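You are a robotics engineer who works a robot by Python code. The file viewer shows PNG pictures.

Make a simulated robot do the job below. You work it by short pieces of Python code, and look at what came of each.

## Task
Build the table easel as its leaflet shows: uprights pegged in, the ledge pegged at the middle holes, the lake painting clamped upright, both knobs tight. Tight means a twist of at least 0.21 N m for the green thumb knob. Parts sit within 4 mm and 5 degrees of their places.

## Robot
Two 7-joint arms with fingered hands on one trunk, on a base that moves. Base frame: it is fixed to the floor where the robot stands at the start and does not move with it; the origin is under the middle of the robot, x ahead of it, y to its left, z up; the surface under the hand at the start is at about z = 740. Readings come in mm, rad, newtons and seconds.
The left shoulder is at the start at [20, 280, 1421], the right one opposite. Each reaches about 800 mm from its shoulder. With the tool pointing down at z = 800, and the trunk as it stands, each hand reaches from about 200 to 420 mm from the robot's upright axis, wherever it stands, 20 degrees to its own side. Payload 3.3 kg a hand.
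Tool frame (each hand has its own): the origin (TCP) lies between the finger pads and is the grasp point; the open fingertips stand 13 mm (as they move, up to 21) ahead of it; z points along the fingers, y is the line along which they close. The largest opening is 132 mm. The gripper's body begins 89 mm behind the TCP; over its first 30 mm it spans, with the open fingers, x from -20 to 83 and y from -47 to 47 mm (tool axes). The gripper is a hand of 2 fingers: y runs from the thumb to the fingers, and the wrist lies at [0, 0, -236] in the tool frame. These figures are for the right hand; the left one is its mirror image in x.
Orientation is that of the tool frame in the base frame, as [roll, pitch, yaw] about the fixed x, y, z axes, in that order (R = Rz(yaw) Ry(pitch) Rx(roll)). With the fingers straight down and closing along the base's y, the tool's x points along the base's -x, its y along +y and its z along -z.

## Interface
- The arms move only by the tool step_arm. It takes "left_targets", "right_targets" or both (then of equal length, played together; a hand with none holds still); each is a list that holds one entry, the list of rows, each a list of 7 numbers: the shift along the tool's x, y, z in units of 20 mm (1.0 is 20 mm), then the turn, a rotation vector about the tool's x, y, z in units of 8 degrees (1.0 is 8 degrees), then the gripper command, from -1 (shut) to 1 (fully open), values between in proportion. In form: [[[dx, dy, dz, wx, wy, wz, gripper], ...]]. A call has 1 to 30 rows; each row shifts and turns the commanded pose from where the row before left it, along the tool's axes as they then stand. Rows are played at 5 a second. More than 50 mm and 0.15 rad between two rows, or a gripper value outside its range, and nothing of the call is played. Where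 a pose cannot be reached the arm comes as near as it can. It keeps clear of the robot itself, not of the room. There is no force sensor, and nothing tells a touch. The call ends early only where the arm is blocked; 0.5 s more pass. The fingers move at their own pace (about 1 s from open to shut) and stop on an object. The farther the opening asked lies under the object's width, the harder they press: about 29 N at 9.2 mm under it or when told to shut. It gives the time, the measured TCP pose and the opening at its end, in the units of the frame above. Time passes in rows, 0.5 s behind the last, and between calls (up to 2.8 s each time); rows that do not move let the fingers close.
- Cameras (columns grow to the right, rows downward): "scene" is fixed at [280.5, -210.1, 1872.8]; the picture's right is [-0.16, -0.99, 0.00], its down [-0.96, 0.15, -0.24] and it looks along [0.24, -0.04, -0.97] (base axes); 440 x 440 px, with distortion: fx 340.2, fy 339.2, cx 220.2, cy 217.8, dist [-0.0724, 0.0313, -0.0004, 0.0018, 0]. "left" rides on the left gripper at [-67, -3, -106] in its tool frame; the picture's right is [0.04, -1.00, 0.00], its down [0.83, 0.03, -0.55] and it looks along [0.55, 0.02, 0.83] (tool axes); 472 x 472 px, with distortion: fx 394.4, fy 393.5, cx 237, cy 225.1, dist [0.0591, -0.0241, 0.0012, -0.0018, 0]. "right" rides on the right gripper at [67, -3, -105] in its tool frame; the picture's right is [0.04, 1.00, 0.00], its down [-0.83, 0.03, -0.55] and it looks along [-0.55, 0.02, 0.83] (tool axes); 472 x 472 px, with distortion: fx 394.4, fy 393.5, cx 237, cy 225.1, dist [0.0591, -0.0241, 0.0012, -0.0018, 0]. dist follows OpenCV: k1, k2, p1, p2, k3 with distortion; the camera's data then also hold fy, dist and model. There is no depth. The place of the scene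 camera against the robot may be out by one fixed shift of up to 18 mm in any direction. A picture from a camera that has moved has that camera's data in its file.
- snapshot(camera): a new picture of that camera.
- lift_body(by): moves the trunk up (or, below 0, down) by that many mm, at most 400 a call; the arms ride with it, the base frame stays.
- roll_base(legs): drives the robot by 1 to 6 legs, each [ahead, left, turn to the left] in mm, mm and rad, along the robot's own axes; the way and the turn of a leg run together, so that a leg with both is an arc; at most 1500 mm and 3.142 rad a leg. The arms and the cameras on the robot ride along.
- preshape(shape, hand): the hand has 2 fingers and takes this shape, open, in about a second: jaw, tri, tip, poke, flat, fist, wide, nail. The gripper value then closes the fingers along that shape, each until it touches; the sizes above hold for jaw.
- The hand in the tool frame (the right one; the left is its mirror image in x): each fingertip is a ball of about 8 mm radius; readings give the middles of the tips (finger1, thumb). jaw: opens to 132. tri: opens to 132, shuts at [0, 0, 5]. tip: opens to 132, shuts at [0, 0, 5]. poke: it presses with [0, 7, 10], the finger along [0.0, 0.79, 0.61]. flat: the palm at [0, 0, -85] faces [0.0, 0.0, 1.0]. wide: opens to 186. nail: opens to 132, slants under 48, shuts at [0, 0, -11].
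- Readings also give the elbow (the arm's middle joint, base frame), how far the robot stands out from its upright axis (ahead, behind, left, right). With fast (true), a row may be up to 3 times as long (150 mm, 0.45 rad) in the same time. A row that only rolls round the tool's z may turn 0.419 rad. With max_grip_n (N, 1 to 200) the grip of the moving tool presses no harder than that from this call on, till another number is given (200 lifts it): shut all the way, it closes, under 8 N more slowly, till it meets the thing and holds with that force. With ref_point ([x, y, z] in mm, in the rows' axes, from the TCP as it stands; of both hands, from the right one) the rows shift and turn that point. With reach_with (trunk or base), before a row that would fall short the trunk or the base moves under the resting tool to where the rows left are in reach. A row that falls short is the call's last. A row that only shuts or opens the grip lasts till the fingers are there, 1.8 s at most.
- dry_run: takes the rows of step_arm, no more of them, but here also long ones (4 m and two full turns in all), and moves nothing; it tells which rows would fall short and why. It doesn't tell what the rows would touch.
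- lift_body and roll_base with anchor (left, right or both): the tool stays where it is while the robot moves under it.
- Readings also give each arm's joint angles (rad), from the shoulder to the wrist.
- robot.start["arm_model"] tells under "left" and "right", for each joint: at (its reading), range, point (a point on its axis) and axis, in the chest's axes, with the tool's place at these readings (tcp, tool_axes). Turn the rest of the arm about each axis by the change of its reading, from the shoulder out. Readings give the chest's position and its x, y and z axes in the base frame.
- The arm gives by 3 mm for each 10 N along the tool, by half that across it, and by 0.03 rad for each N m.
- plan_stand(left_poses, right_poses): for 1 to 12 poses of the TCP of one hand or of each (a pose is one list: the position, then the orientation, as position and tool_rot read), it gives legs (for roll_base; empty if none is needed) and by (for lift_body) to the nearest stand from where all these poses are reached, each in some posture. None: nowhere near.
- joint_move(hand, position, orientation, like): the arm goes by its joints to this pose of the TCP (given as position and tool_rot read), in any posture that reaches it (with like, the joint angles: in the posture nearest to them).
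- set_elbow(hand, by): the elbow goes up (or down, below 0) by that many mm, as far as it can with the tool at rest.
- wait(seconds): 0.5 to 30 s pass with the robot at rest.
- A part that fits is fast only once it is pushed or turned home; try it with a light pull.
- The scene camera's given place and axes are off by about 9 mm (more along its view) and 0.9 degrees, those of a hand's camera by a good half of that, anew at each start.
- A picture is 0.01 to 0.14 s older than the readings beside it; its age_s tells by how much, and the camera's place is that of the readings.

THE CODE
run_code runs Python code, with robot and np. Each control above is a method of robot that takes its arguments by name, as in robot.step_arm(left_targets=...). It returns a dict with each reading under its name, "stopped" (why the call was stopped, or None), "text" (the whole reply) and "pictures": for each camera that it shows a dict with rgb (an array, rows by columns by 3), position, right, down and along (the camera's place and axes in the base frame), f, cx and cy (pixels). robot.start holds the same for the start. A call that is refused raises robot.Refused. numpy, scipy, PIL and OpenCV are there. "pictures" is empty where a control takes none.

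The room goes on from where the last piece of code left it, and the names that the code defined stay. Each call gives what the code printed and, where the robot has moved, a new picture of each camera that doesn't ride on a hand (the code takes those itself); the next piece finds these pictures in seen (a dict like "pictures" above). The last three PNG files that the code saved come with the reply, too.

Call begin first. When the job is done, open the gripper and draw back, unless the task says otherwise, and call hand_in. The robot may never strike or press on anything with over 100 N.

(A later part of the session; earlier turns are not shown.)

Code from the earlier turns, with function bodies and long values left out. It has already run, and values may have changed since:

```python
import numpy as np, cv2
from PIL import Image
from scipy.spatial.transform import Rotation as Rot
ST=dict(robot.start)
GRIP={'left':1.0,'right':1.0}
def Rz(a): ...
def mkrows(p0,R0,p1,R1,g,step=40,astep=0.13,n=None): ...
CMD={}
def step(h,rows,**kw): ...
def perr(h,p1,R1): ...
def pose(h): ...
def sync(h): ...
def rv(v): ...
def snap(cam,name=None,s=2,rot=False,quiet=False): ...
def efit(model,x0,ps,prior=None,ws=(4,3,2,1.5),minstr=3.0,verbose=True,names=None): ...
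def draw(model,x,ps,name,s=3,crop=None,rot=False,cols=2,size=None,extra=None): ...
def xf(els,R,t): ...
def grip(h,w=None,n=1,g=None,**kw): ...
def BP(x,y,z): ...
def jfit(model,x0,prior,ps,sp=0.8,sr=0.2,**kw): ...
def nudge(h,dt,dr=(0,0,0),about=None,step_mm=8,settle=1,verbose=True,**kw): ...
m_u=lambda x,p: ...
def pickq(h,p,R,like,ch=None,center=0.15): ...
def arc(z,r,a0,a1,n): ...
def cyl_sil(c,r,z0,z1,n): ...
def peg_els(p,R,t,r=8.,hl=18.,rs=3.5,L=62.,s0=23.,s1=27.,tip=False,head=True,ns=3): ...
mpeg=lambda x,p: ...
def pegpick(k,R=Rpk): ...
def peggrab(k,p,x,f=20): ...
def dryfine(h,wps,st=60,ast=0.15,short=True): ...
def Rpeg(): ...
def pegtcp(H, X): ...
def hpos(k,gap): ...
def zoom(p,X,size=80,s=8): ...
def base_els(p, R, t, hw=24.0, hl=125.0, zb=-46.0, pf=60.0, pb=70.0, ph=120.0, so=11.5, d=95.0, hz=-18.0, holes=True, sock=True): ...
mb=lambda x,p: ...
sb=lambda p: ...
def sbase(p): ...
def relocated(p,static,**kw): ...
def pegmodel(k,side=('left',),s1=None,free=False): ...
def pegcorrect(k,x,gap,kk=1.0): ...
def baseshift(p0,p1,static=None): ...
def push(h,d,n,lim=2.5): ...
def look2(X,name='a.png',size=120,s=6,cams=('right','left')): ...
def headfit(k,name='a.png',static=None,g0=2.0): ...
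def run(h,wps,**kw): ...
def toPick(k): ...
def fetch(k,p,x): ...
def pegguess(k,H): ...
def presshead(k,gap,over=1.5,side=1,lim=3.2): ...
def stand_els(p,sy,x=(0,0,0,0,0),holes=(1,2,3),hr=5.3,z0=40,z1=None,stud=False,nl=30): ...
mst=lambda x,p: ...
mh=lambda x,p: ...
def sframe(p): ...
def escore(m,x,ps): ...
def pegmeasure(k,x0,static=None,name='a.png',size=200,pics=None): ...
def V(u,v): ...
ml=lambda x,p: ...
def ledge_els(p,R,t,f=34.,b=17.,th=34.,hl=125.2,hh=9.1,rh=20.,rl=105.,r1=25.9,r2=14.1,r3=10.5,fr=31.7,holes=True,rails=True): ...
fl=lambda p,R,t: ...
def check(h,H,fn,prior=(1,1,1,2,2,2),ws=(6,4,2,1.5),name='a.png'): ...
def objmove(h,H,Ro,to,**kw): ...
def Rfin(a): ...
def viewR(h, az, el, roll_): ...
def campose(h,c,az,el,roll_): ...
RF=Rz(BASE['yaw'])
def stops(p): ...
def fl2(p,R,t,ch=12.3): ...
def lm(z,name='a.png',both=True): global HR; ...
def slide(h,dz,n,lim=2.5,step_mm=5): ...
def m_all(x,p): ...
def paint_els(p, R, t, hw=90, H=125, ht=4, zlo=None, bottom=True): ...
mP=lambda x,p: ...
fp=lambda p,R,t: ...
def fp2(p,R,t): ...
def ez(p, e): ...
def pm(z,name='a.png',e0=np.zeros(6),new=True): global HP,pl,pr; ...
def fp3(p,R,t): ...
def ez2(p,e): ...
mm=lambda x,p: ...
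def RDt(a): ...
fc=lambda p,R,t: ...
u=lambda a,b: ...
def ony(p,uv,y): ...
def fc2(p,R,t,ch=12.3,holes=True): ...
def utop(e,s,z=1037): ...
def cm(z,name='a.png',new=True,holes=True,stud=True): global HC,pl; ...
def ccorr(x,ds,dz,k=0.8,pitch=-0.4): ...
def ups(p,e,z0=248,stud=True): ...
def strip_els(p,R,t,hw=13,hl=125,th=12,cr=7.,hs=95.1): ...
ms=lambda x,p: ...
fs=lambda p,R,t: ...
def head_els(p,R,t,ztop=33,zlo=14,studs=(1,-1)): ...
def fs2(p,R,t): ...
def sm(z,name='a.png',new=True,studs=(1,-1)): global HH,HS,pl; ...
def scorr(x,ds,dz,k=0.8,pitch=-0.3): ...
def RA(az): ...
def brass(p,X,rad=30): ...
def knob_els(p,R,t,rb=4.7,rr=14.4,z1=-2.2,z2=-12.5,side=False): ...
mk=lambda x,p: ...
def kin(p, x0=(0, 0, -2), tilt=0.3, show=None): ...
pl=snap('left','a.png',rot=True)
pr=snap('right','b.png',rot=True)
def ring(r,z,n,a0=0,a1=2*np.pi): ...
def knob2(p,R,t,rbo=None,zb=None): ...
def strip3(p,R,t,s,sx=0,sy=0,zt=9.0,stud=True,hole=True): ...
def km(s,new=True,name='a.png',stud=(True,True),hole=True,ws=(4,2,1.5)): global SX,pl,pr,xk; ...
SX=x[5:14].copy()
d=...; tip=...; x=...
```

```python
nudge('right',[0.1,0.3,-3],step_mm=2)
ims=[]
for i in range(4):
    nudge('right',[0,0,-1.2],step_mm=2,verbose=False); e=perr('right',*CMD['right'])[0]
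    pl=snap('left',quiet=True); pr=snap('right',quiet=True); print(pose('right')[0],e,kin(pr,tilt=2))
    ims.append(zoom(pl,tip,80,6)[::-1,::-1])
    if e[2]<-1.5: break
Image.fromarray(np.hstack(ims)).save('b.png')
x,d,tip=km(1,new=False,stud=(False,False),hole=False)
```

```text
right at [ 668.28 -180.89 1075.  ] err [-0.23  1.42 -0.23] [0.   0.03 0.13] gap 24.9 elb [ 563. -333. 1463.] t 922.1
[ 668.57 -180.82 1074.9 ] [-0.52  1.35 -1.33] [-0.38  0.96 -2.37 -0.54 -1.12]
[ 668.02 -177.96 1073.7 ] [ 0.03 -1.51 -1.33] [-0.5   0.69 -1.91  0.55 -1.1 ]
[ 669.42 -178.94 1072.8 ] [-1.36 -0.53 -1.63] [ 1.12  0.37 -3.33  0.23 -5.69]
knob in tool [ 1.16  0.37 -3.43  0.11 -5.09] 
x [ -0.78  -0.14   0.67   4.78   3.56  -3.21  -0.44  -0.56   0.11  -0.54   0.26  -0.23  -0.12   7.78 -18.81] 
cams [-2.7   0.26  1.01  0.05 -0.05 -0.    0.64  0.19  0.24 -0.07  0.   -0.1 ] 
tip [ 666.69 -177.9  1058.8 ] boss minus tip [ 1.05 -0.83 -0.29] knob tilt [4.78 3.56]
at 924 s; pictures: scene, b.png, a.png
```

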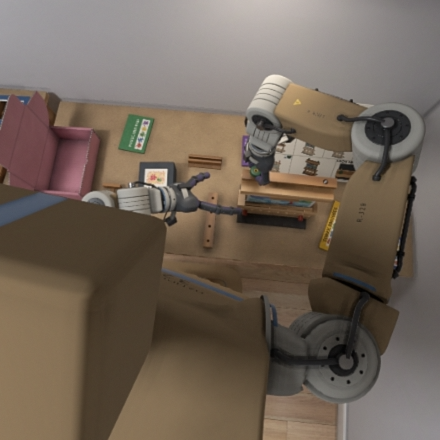

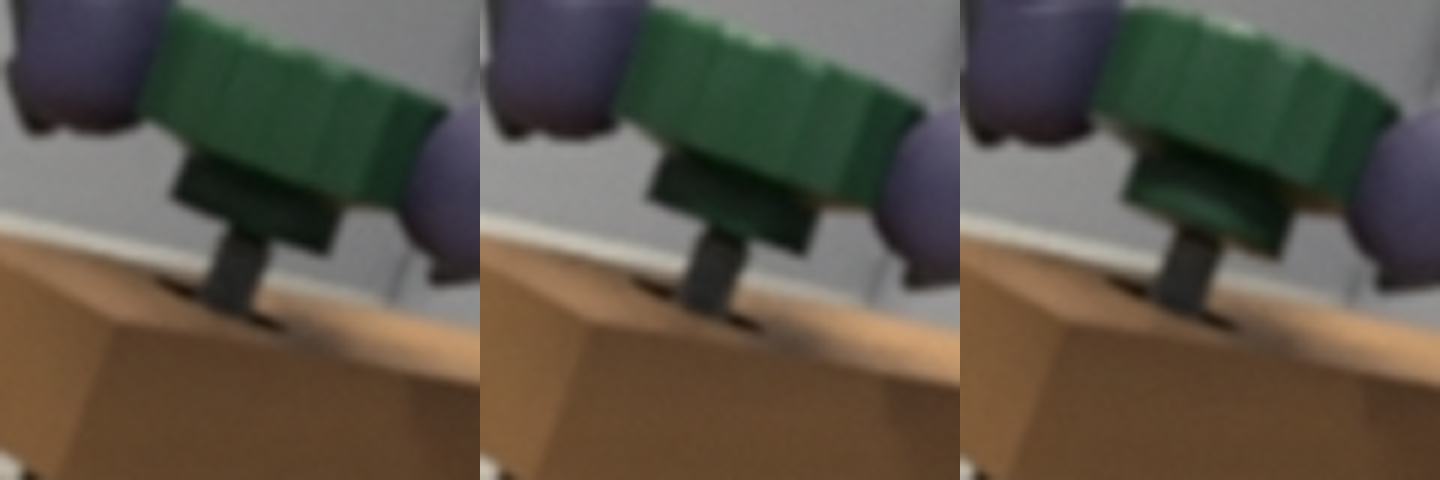

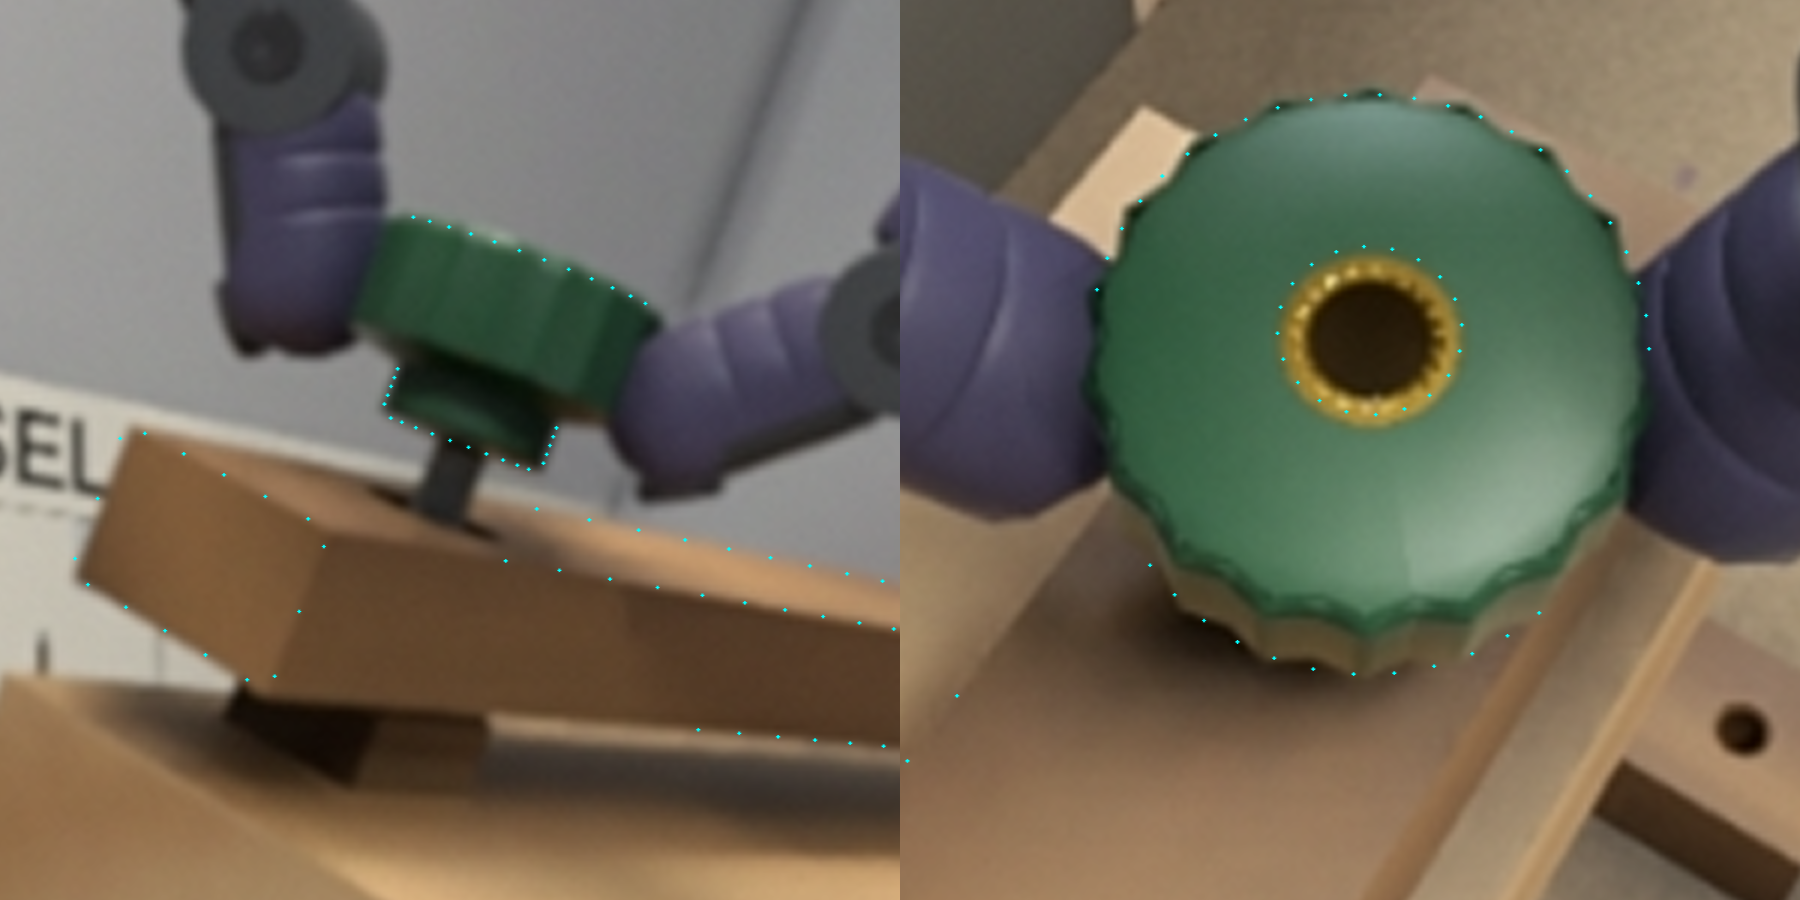

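```python
nudge('right',[0,0,5.5],step_mm=2)
pl=snap('left',quiet=True); pr=snap('right',quiet=True)
xk=kin(pr,tilt=15,show='b.png'); print(xk)
Image.fromarray(zoom(pl,tip+[0,0,8],90,9)[::-1,::-1]).save('a.png')
```

```text
right at [ 668.35 -177.25 1076.4 ] err [-0.3  -2.22  0.27] [-0.03  0.08  0.13] gap 25.4 elb [ 560. -332. 1465.] t 924.6
[-0.7   0.43 -1.9  -1.29 -0.82]
at 925 s; pictures: scene, b.png, a.png
```

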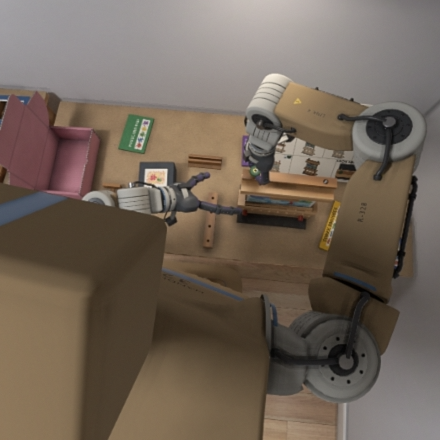

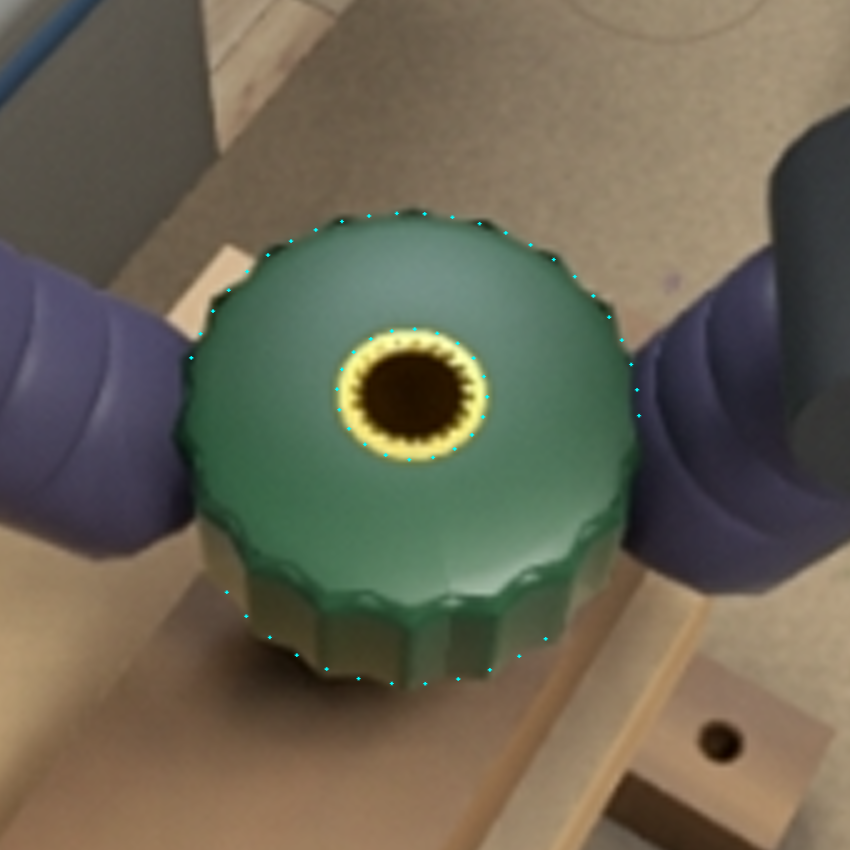

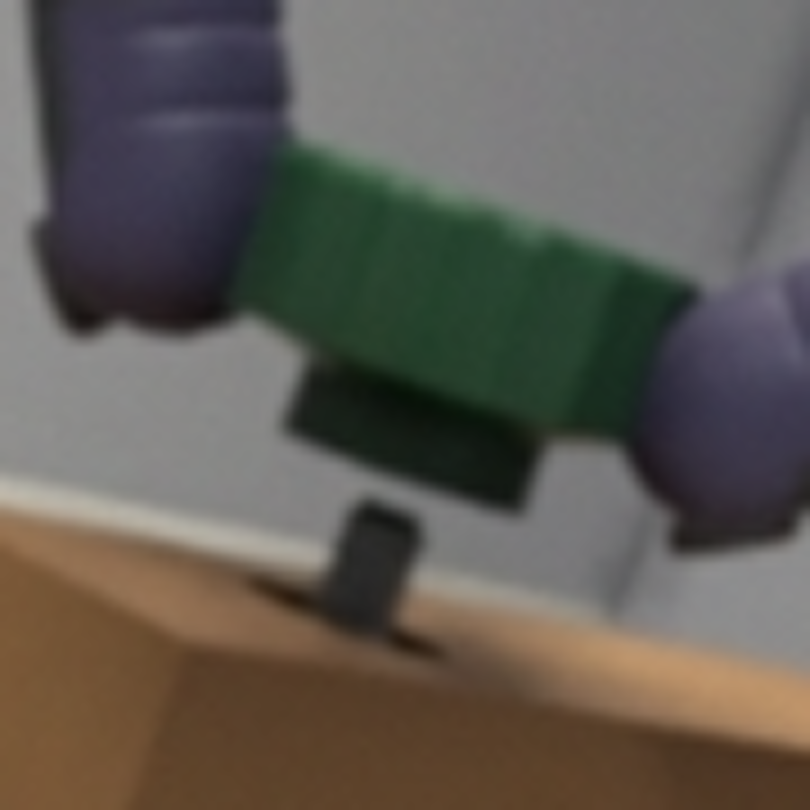

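```python
grip('right',g=-1,n=3,max_grip_n=200)
x,d,tip=km(1,stud=(True,False),hole=False)
for i in range(3):
    if np.hypot(d[0],d[1])<0.5: break
    nudge('right',[-0.75*d[0],-0.75*d[1],0],step_mm=3)
    x,d,tip=km(1,stud=(True,False),hole=False)
```

```text
right gap 25.1 [[0.1, 19.9, 3.2], [-0.3, -19.4, 4.6]] pos [ 668.38 -177.35 1076.2 ]
knob in tool [-0.78  0.75 -2.05 -1.04 -0.98] 
x [ -0.63  -0.51   0.9   -0.43   1.41  -3.82   0.32  -0.55   0.07  -0.52   0.21  -0.19  -0.11   7.7  -17.96] 
cams [-2.46 -0.49  1.29  0.09 -0.09  0.06  0.82  0.08  0.43 -0.15  0.01 -0.19] 
tip [ 666.2  -177.12 1058.66] boss minus tip [ 0.04 -0.58  1.99] knob tilt [-0.43  1.41]
right at [ 668.64 -177.18 1076.6 ] err [-0.62 -1.86  0.07] [-0.03  0.08  0.13] gap 25.1 elb [ 561. -331. 1461.] t 925.8
knob in tool [-0.72  0.75 -2.15 -1.12 -0.9 ] 
x [ -0.64  -0.44   0.8   -0.4    1.54  -3.87   0.21  -0.5    0.07  -0.49   0.2   -0.19  -0.11   7.72 -17.93] 
cams [-2.43 -0.42  1.25  0.09 -0.09  0.06  0.77  0.14  0.28 -0.15  0.02 -0.19] 
tip [ 666.17 -177.23 1058.72] boss minus tip [ 0.32 -0.27  2.34] knob tilt [-0.4   1.54]
at 926 s; pictures: scene, a.png
```

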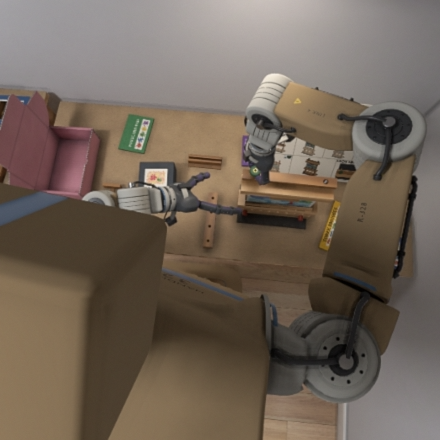

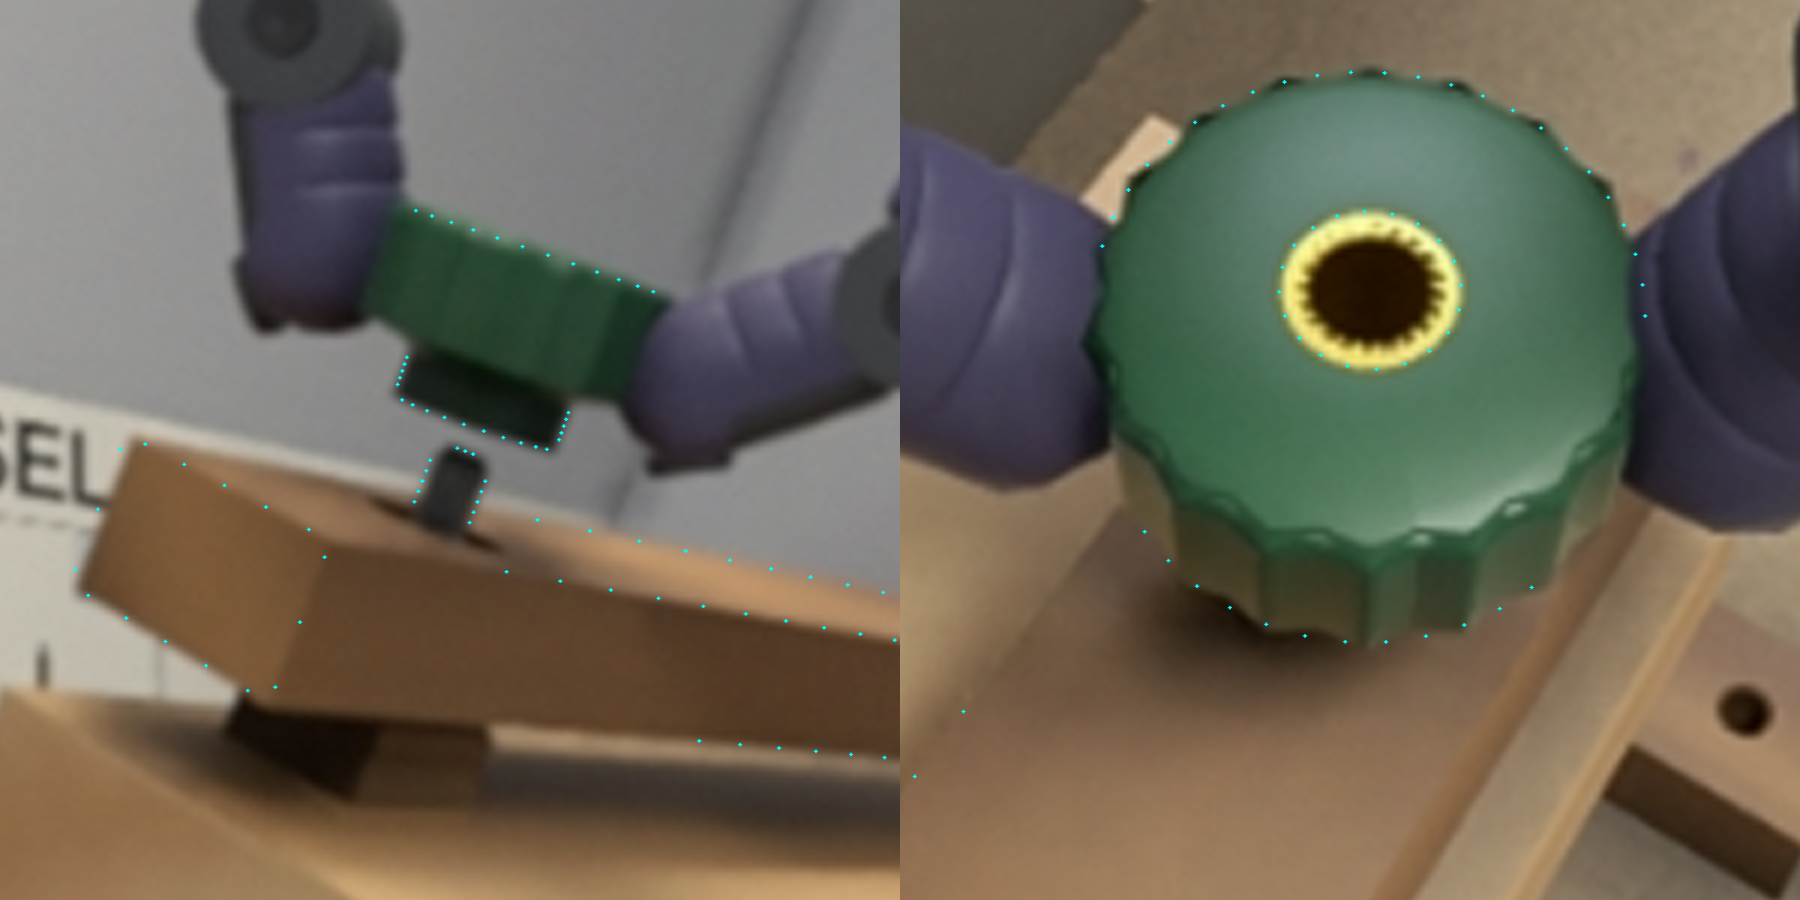

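```python
nudge('right',[-0.35,0.35,-2.6],step_mm=2)
def kview(name='a.png'):
    global pl,pr,xk
    pl=snap('left',quiet=True); pr=snap('right',quiet=True); xk=kin(pr,tilt=10)
    t,R=pr['tcp']
    Image.fromarray(np.hstack([zoom(pl,tip+[0,0,6],110,7)[::-1,::-1],zoom(pr,t,154,5)[::-1,::-1]])).save(name)
    e,a=perr('right',*CMD['right']); print('tcp',t,'lag',e,a,'knob in tool',xk,'gap',ST['right_finger_gap'],'j7',ST['right_joint angles'][6])
kview('b.png')
nudge('right',[0,0,-1.1],step_mm=2)
kview('a.png')
```

```text
right at [ 668.21 -177.5  1073.5 ] err [-0.54 -1.19  0.57] [-0.03  0.08  0.02] gap 25.1 elb [ 562. -331. 1459.] t 926.5
tcp [ 668.21 -177.5  1073.5 ] lag [-0.54 -1.19  0.57] [-0.03  0.08  0.02] knob in tool [-0.49  0.75 -2.48 -1.45 -0.92] gap 25.1 j7 -0.911
right at [ 666.78 -179.12 1072.7 ] err [0.9  0.43 0.27] [-0.18  0.12  0.02] gap 25.1 elb [ 564. -332. 1459.] t 927.5
tcp [ 666.78 -179.12 1072.7 ] lag [0.9  0.43 0.27] [-0.18  0.12  0.02] knob in tool [-0.32  0.75 -2.5  -0.38 -1.57] gap 25.1 j7 -0.913
at 928 s; pictures: scene, b.png, a.png
```

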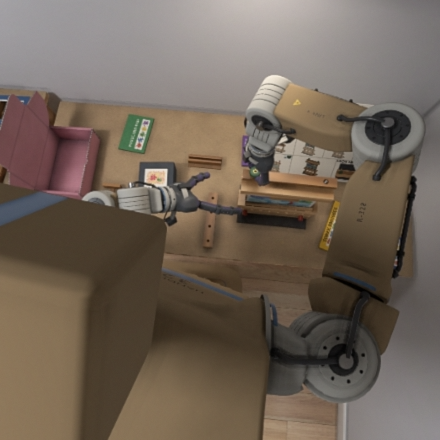

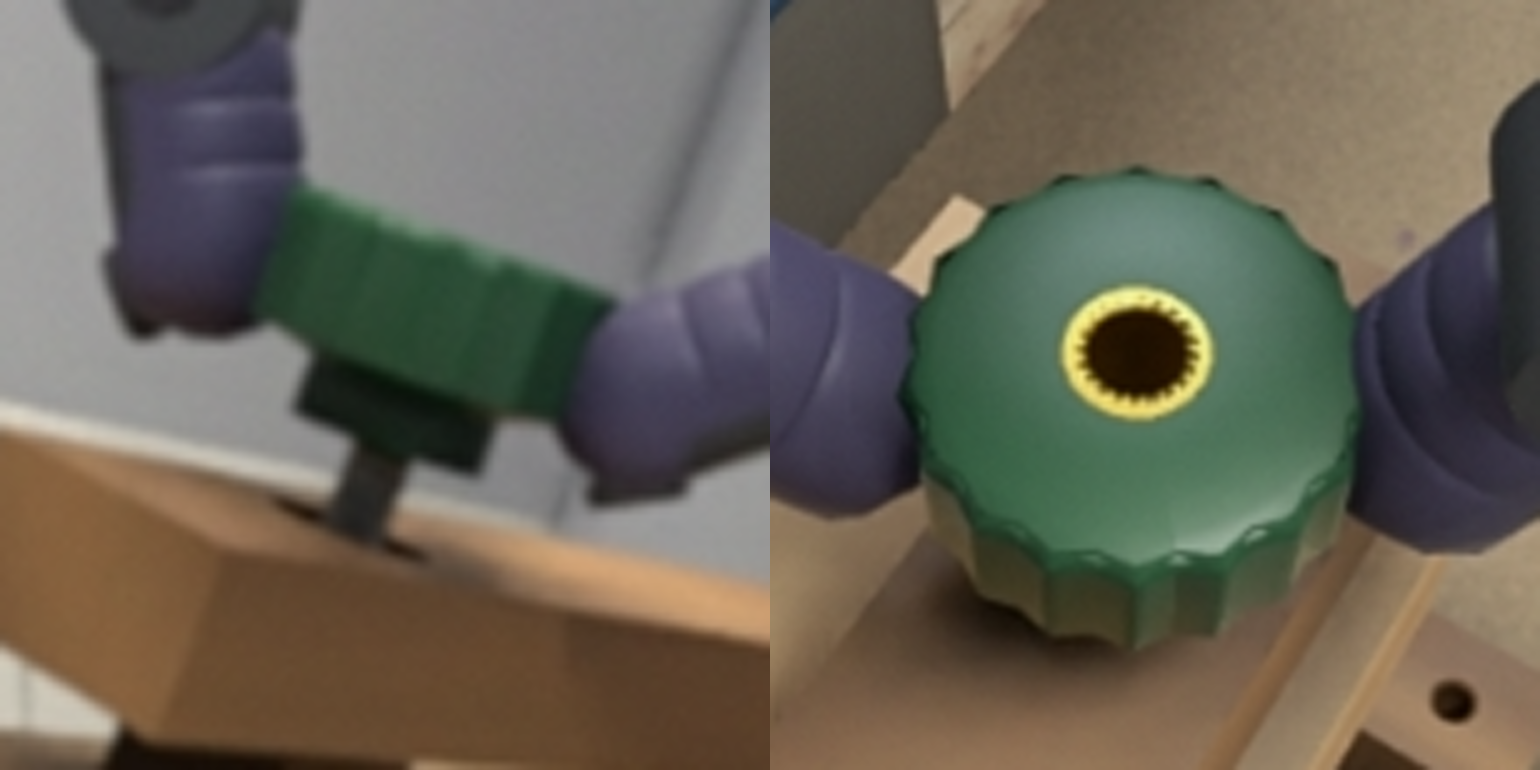

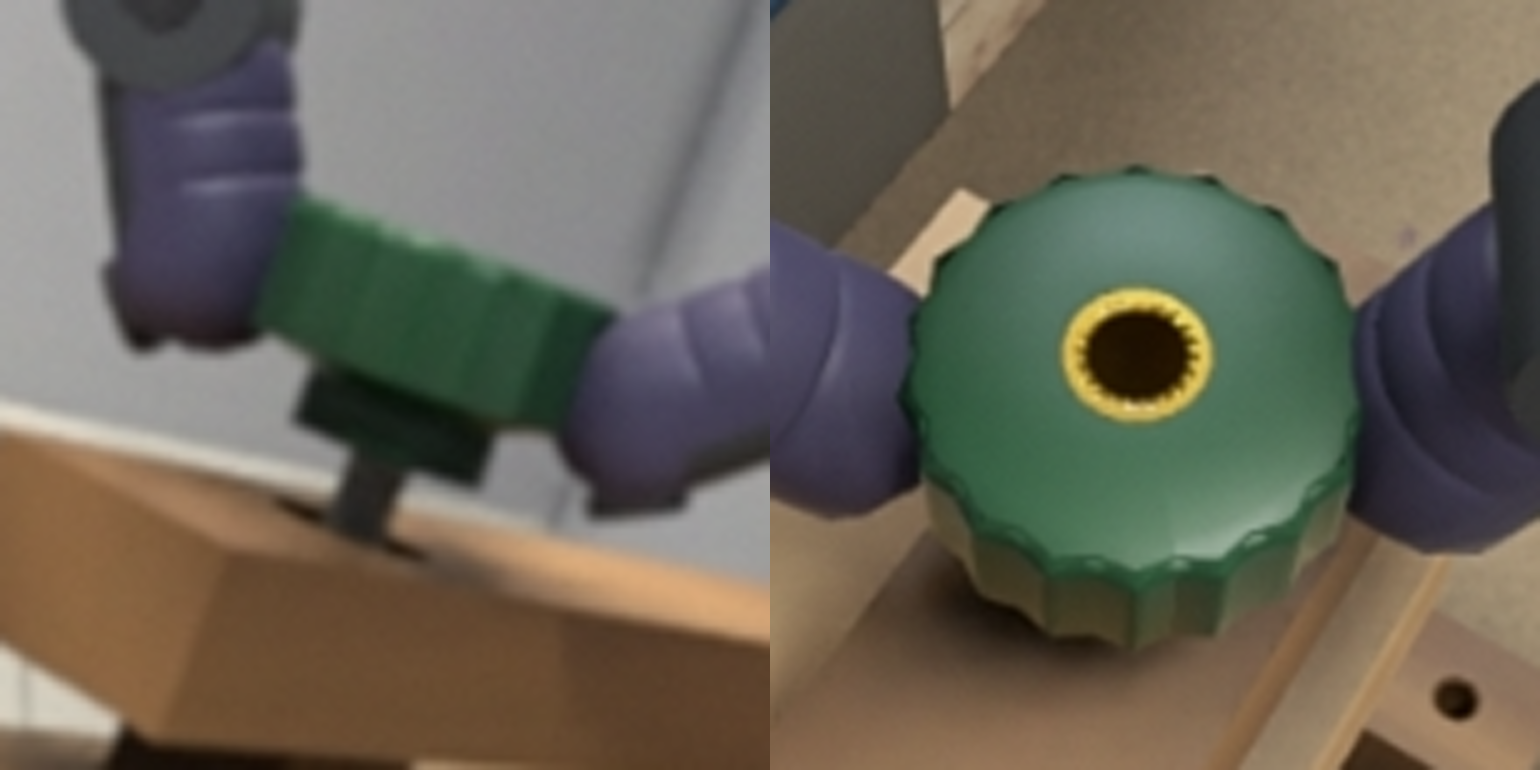

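```python
def kgap(p,s,Kc=None):
    # height of the boss above the strip from the side picture
    ts=BP(0,0,1051.4); t,R=pose('right'); k0=t+R@xk[:3]
    mm=lambda x,p: knob2(p,rv(np.radians([x[3],x[4],0])),k0+x[:3],8.1,-17.9)+strip3(p,rv(np.radians(x[8:11]))@RF,ts+x[5:8],s,stud=False)
    x,m,xa=jfit(mm,np.r_[0,0,0,0,0,SX[:6]],[1,1,1.5,2,2,1.5,1.5,.3,.2,.5,.3],[p],sp=1.5,sr=.1,ws=(5,3,2,1.5),verbose=False)
    Rs=rv(np.radians(x[8:11]))@RF; top=ts+x[5:8]+Rs@[0,s*95.1,0]; bot=k0+x[:3]+rv(np.radians([x[3],x[4],0]))@[0,0,-17.9]
    return bot-top
SX=x[5:14].copy()
print(kgap(pl,1))
for i in range(3):
    nudge('right',[0,0,-0.9],step_mm=2,verbose=False)
    kview('abc'[i]+'.png'); print('boss over strip',kgap(pl,1))
    if abs(xk[4])>4 or xk[2]<-3.2: break
```

```text
[ 0.84 -2.1   6.81]
tcp [ 668.61 -178.63 1072.  ] lag [-0.94 -0.05  0.07] [-0.05  0.    0.08] knob in tool [-0.51  0.76 -2.29 -1.34 -1.78] gap 24.9 j7 -0.913
boss over strip [ 1.15 -2.32  6.05]
tcp [ 667.27 -179.4  1071.9 ] lag [ 0.41  0.72 -0.73] [-0.17 -0.01 -0.04] knob in tool [-0.46  0.76 -2.25 -1.02 -2.29] gap 24.9 j7 -0.916
boss over strip [ 0.96 -2.21  5.45]
tcp [ 667.98 -178.59 1069.9 ] lag [-0.31 -0.09  0.37] [-0.08  0.05 -0.04] knob in tool [-0.62  0.92 -2.4  -0.08 -0.27] gap 24.9 j7 -0.916
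boss over strip [ 0.75 -1.83  3.11]
at 929 s; pictures: scene, a.png, b.png, c.png
```

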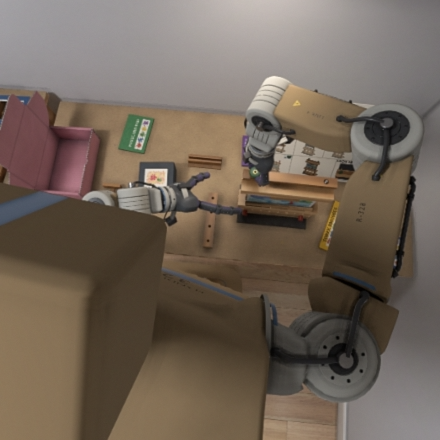

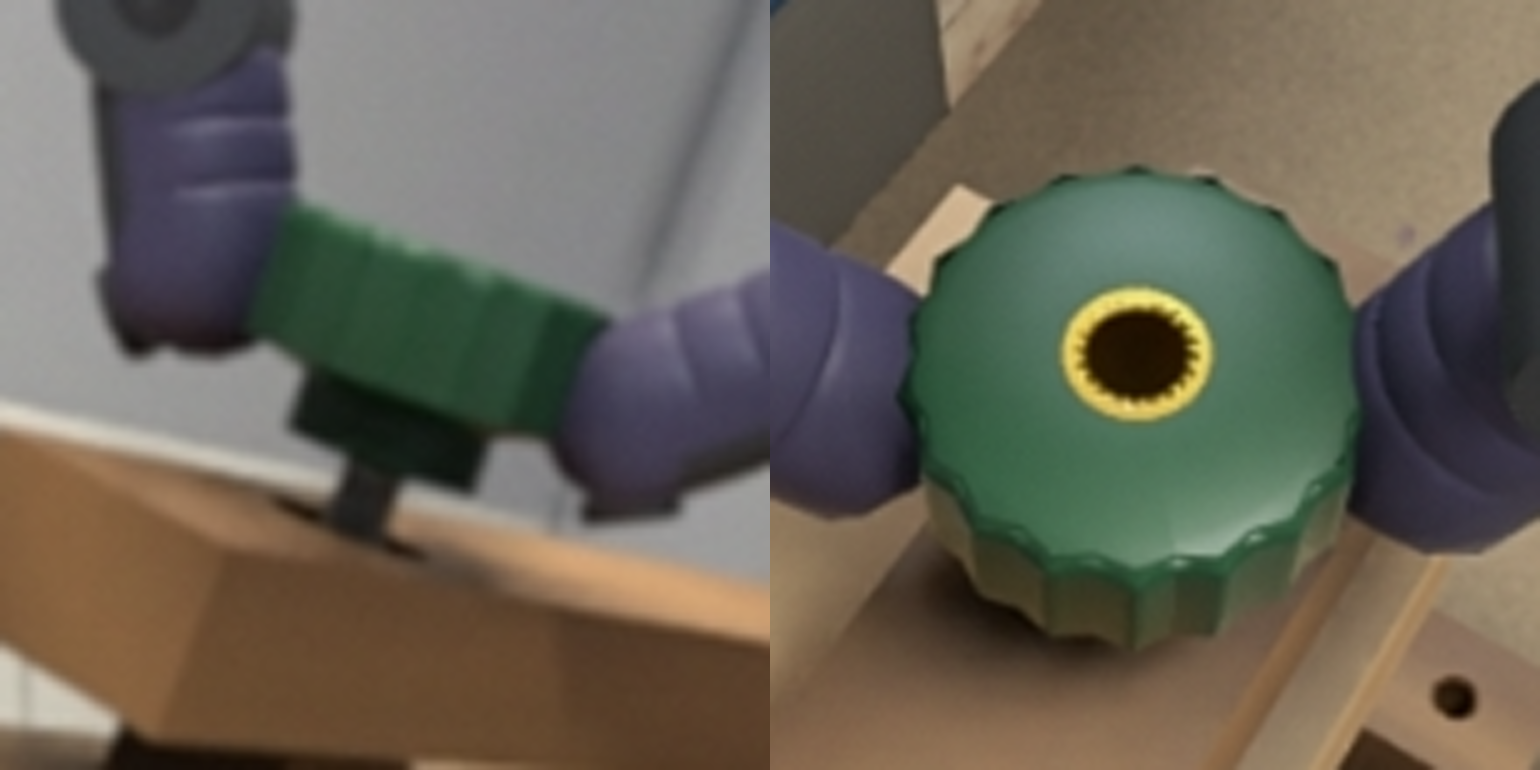

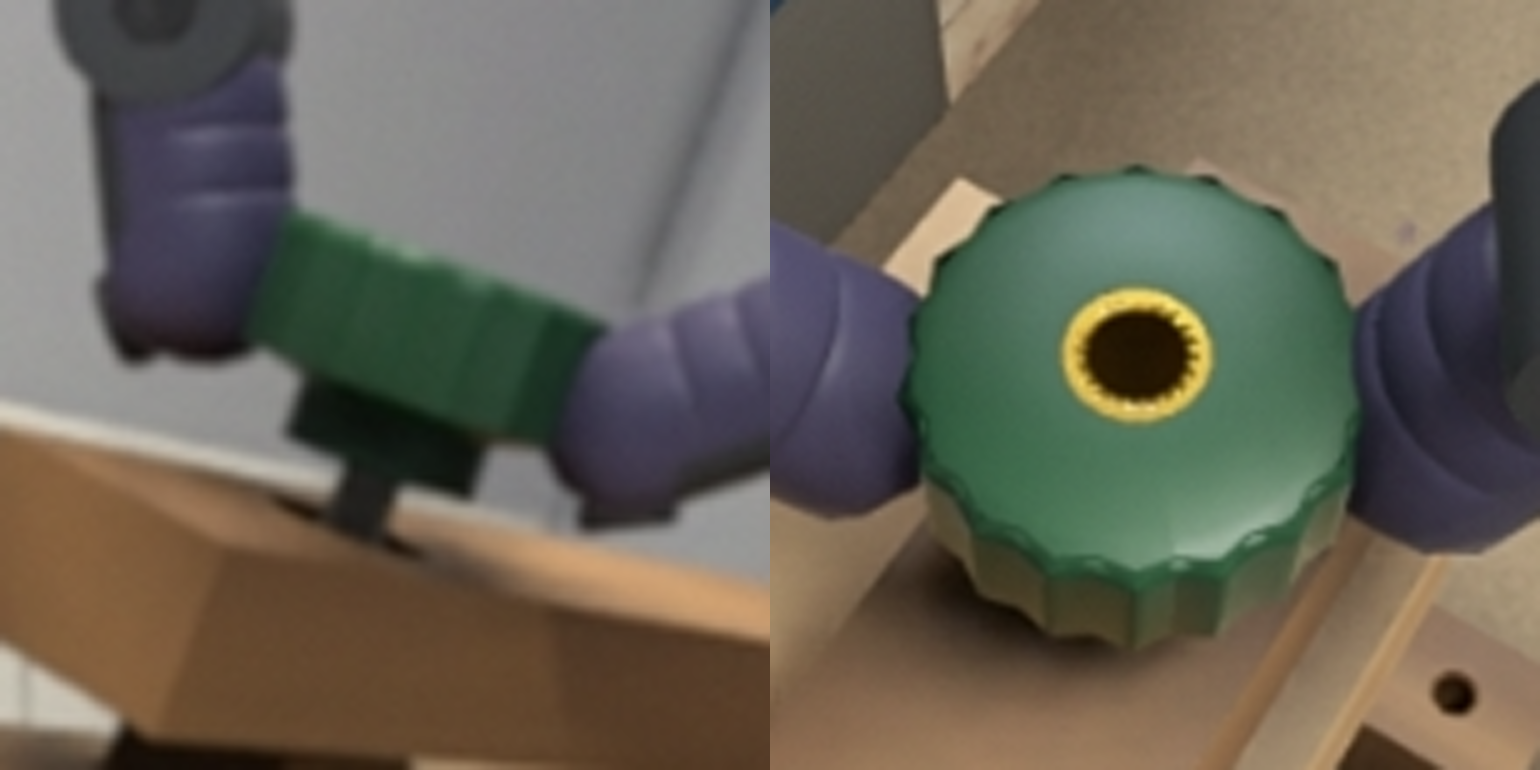

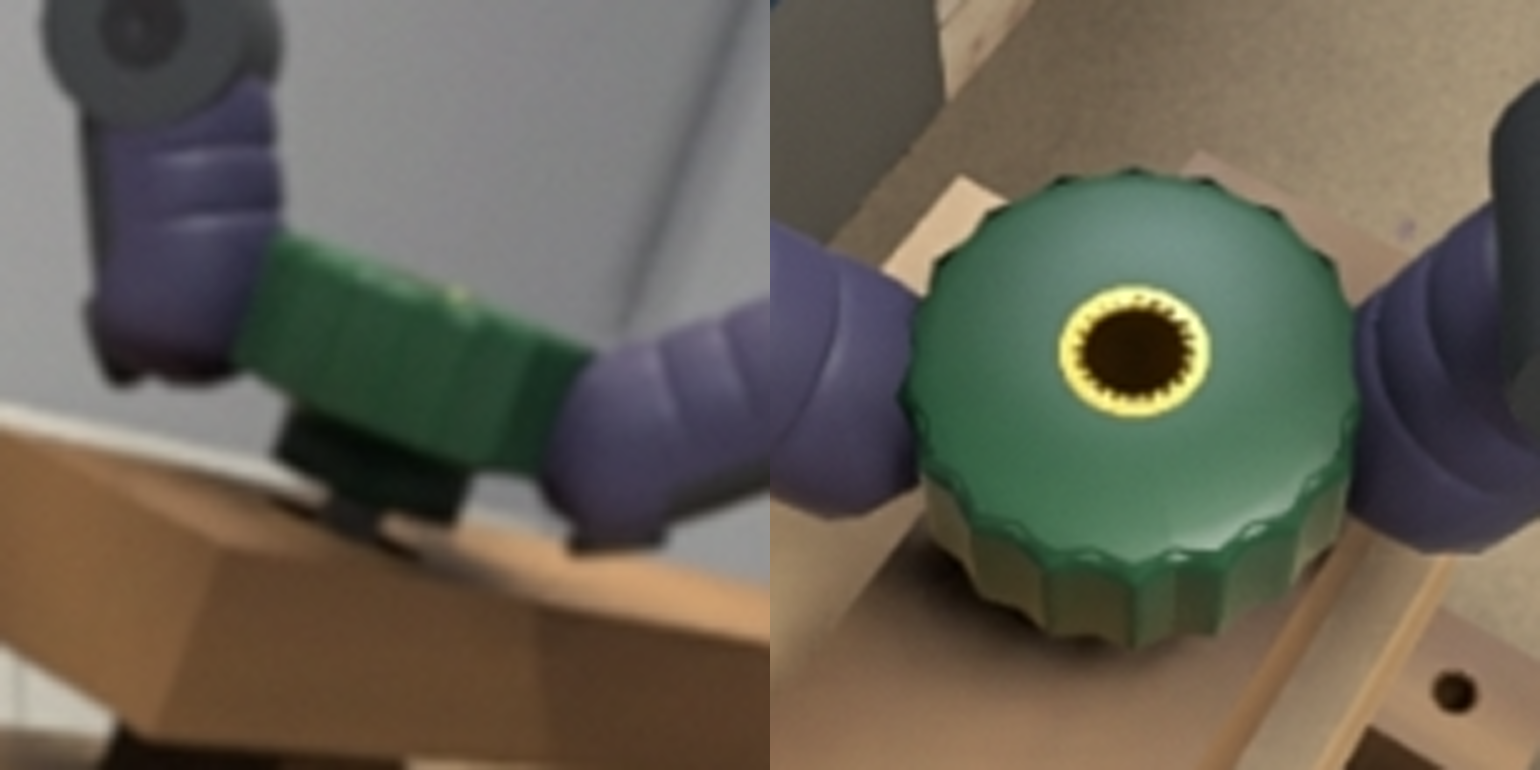

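```python
for i in range(2):
    nudge('right',[0,0,-0.8],step_mm=2,verbose=False)
    kview('abc'[i]+'.png'); print('boss over strip',kgap(pl,1))
    if abs(xk[4])>4 or xk[2]<-3.2: break
```

```text
tcp [ 668.37 -178.9  1070.  ] lag [-0.7   0.22 -0.53] [-0.13  0.15 -0.04] knob in tool [-0.57  0.9  -2.47  0.17 -0.2 ] gap 24.9 j7 -0.916
boss over strip [ 1.02 -2.15  2.99]
tcp [ 667.23 -178.48 1069.8 ] lag [ 0.44 -0.21 -1.13] [-0.15  0.07  0.13] knob in tool [-0.59  0.92 -2.54 -0.12 -0.22] gap 25.2 j7 -0.918
boss over strip [ 0.56 -1.42  3.03]
at 930 s; pictures: scene, a.png, b.png
```

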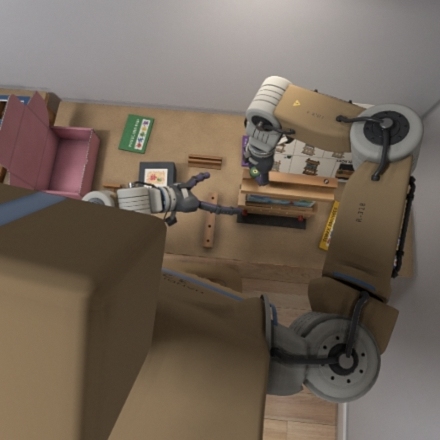

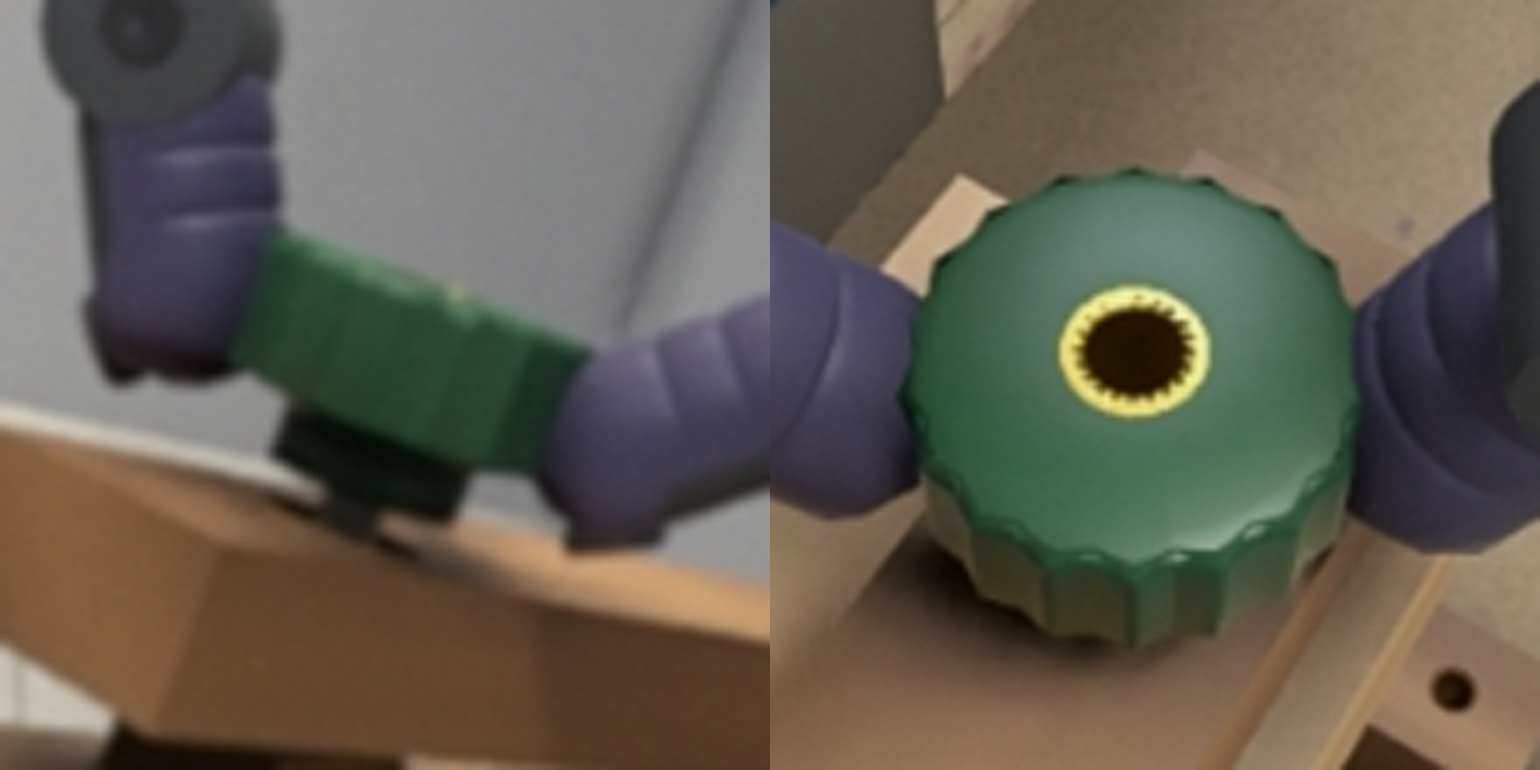

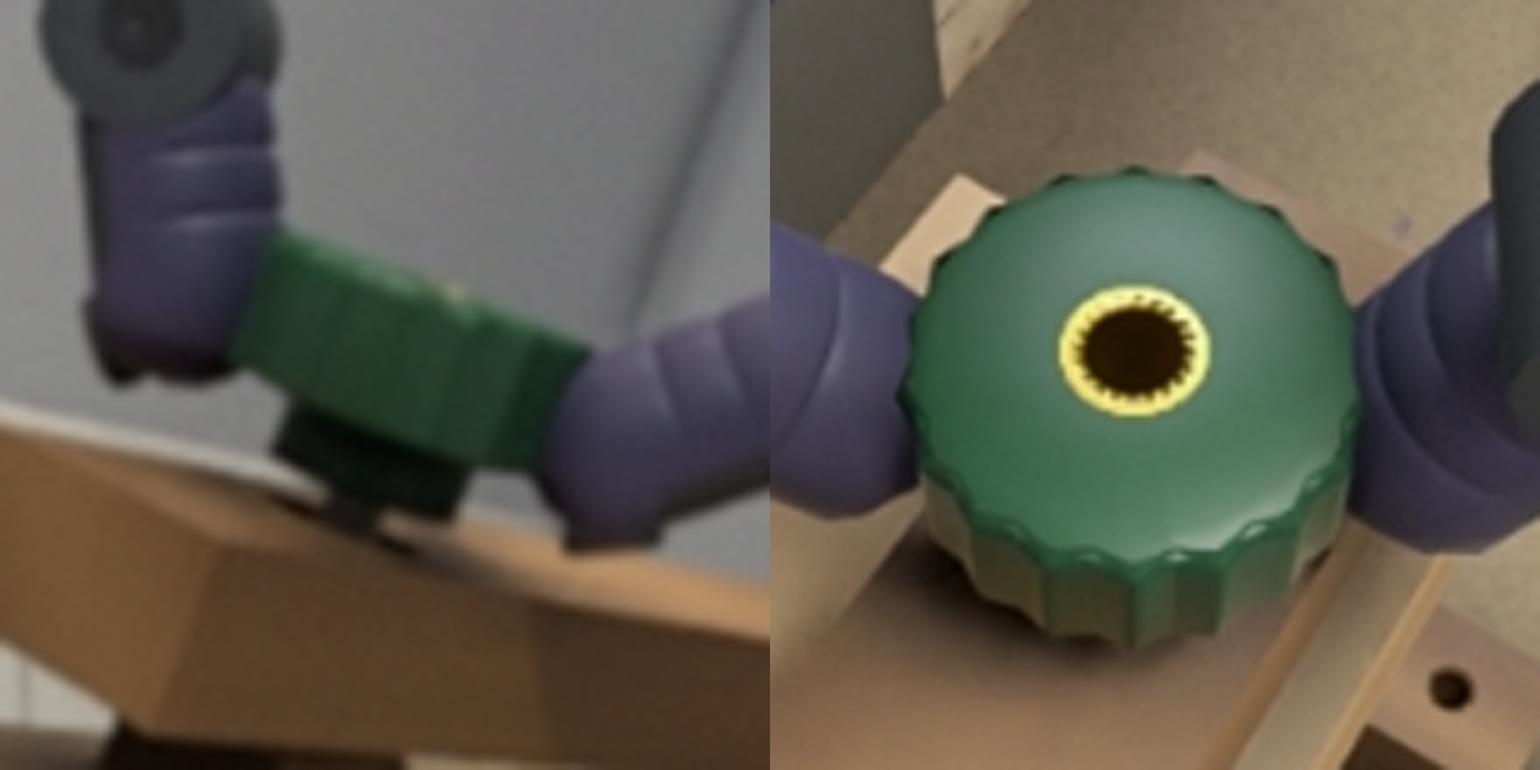

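```python
def turn(deg,dz=0.,off=(0,0),astep=0.13,settle=1):
    # clockwise (seen from above) about the vertical through the tool point off
    h='right'; p0,R0=CMD[h]; c=p0+R0@[off[0],off[1],0]; n=max(1,int(np.ceil(abs(np.radians(deg))/astep)))
    rows=[]; pp,RR=p0,R0
    for i in range(1,n+1):
        dR=Rz(-deg*i/n); p1=c+dR@(p0-c)+[0,0,dz*i/n]; R1=dR@R0
        rows+=mkrows(pp,RR,p1,R1,GRIP[h],40,0.42); pp,RR=p1,R1
    rows+=[[0,0,0,0,0,0,float(GRIP[h])]]*settle
    for i in range(0,len(rows),30):
        r=step(h,rows[i:i+30])
        if r['stopped'] or 'short' in r['text']:
            print(r['text'][:400]); sync(h); raise RuntimeError('turn fell short')
    CMD[h]=(pp,RR)
for i in range(3):
    turn(60,dz=-0.1,off=(-0.55,0.9))
    kview('abc'[i]+'.png'); print('boss over strip',kgap(pl,1),ST['right_joint angles'])
```

```text
tcp [ 667.33 -178.46 1068.7 ] lag [-0.2  -1.13 -0.13] [ 0.15  0.   -0.05] knob in tool [-0.42  0.91 -2.75  0.68 -0.49] gap 25.2 j7 0.065
boss over strip [5.39 1.64 0.7 ] [1.485, 0.382, -1.808, 1.487, -1.297, -0.063, 0.065]
tcp [ 666.8 -178.8 1069.1] lag [-0.73 -0.76 -0.63] [-0.04  0.1   0.18] knob in tool [-0.52  0.92 -2.82 -1.27 -1.1 ] gap 25.2 j7 1.133
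boss over strip [ 1.34 -2.56  2.63] [1.511, 0.38, -1.855, 1.504, -1.26, -0.04, 1.133]
tcp [ 665.67 -180.03 1068.1 ] lag [-0.11  1.4   0.27] [-0.22 -0.22  0.17] knob in tool [-0.69  0.87 -2.38 -0.88 -0.8 ] gap 25.2 j7 2.178
boss over strip [ 1.81 -3.06  2.42] [1.513, 0.38, -1.855, 1.501, -1.26, -0.03, 2.178]
at 937 s; pictures: scene, a.png, b.png, c.png
```

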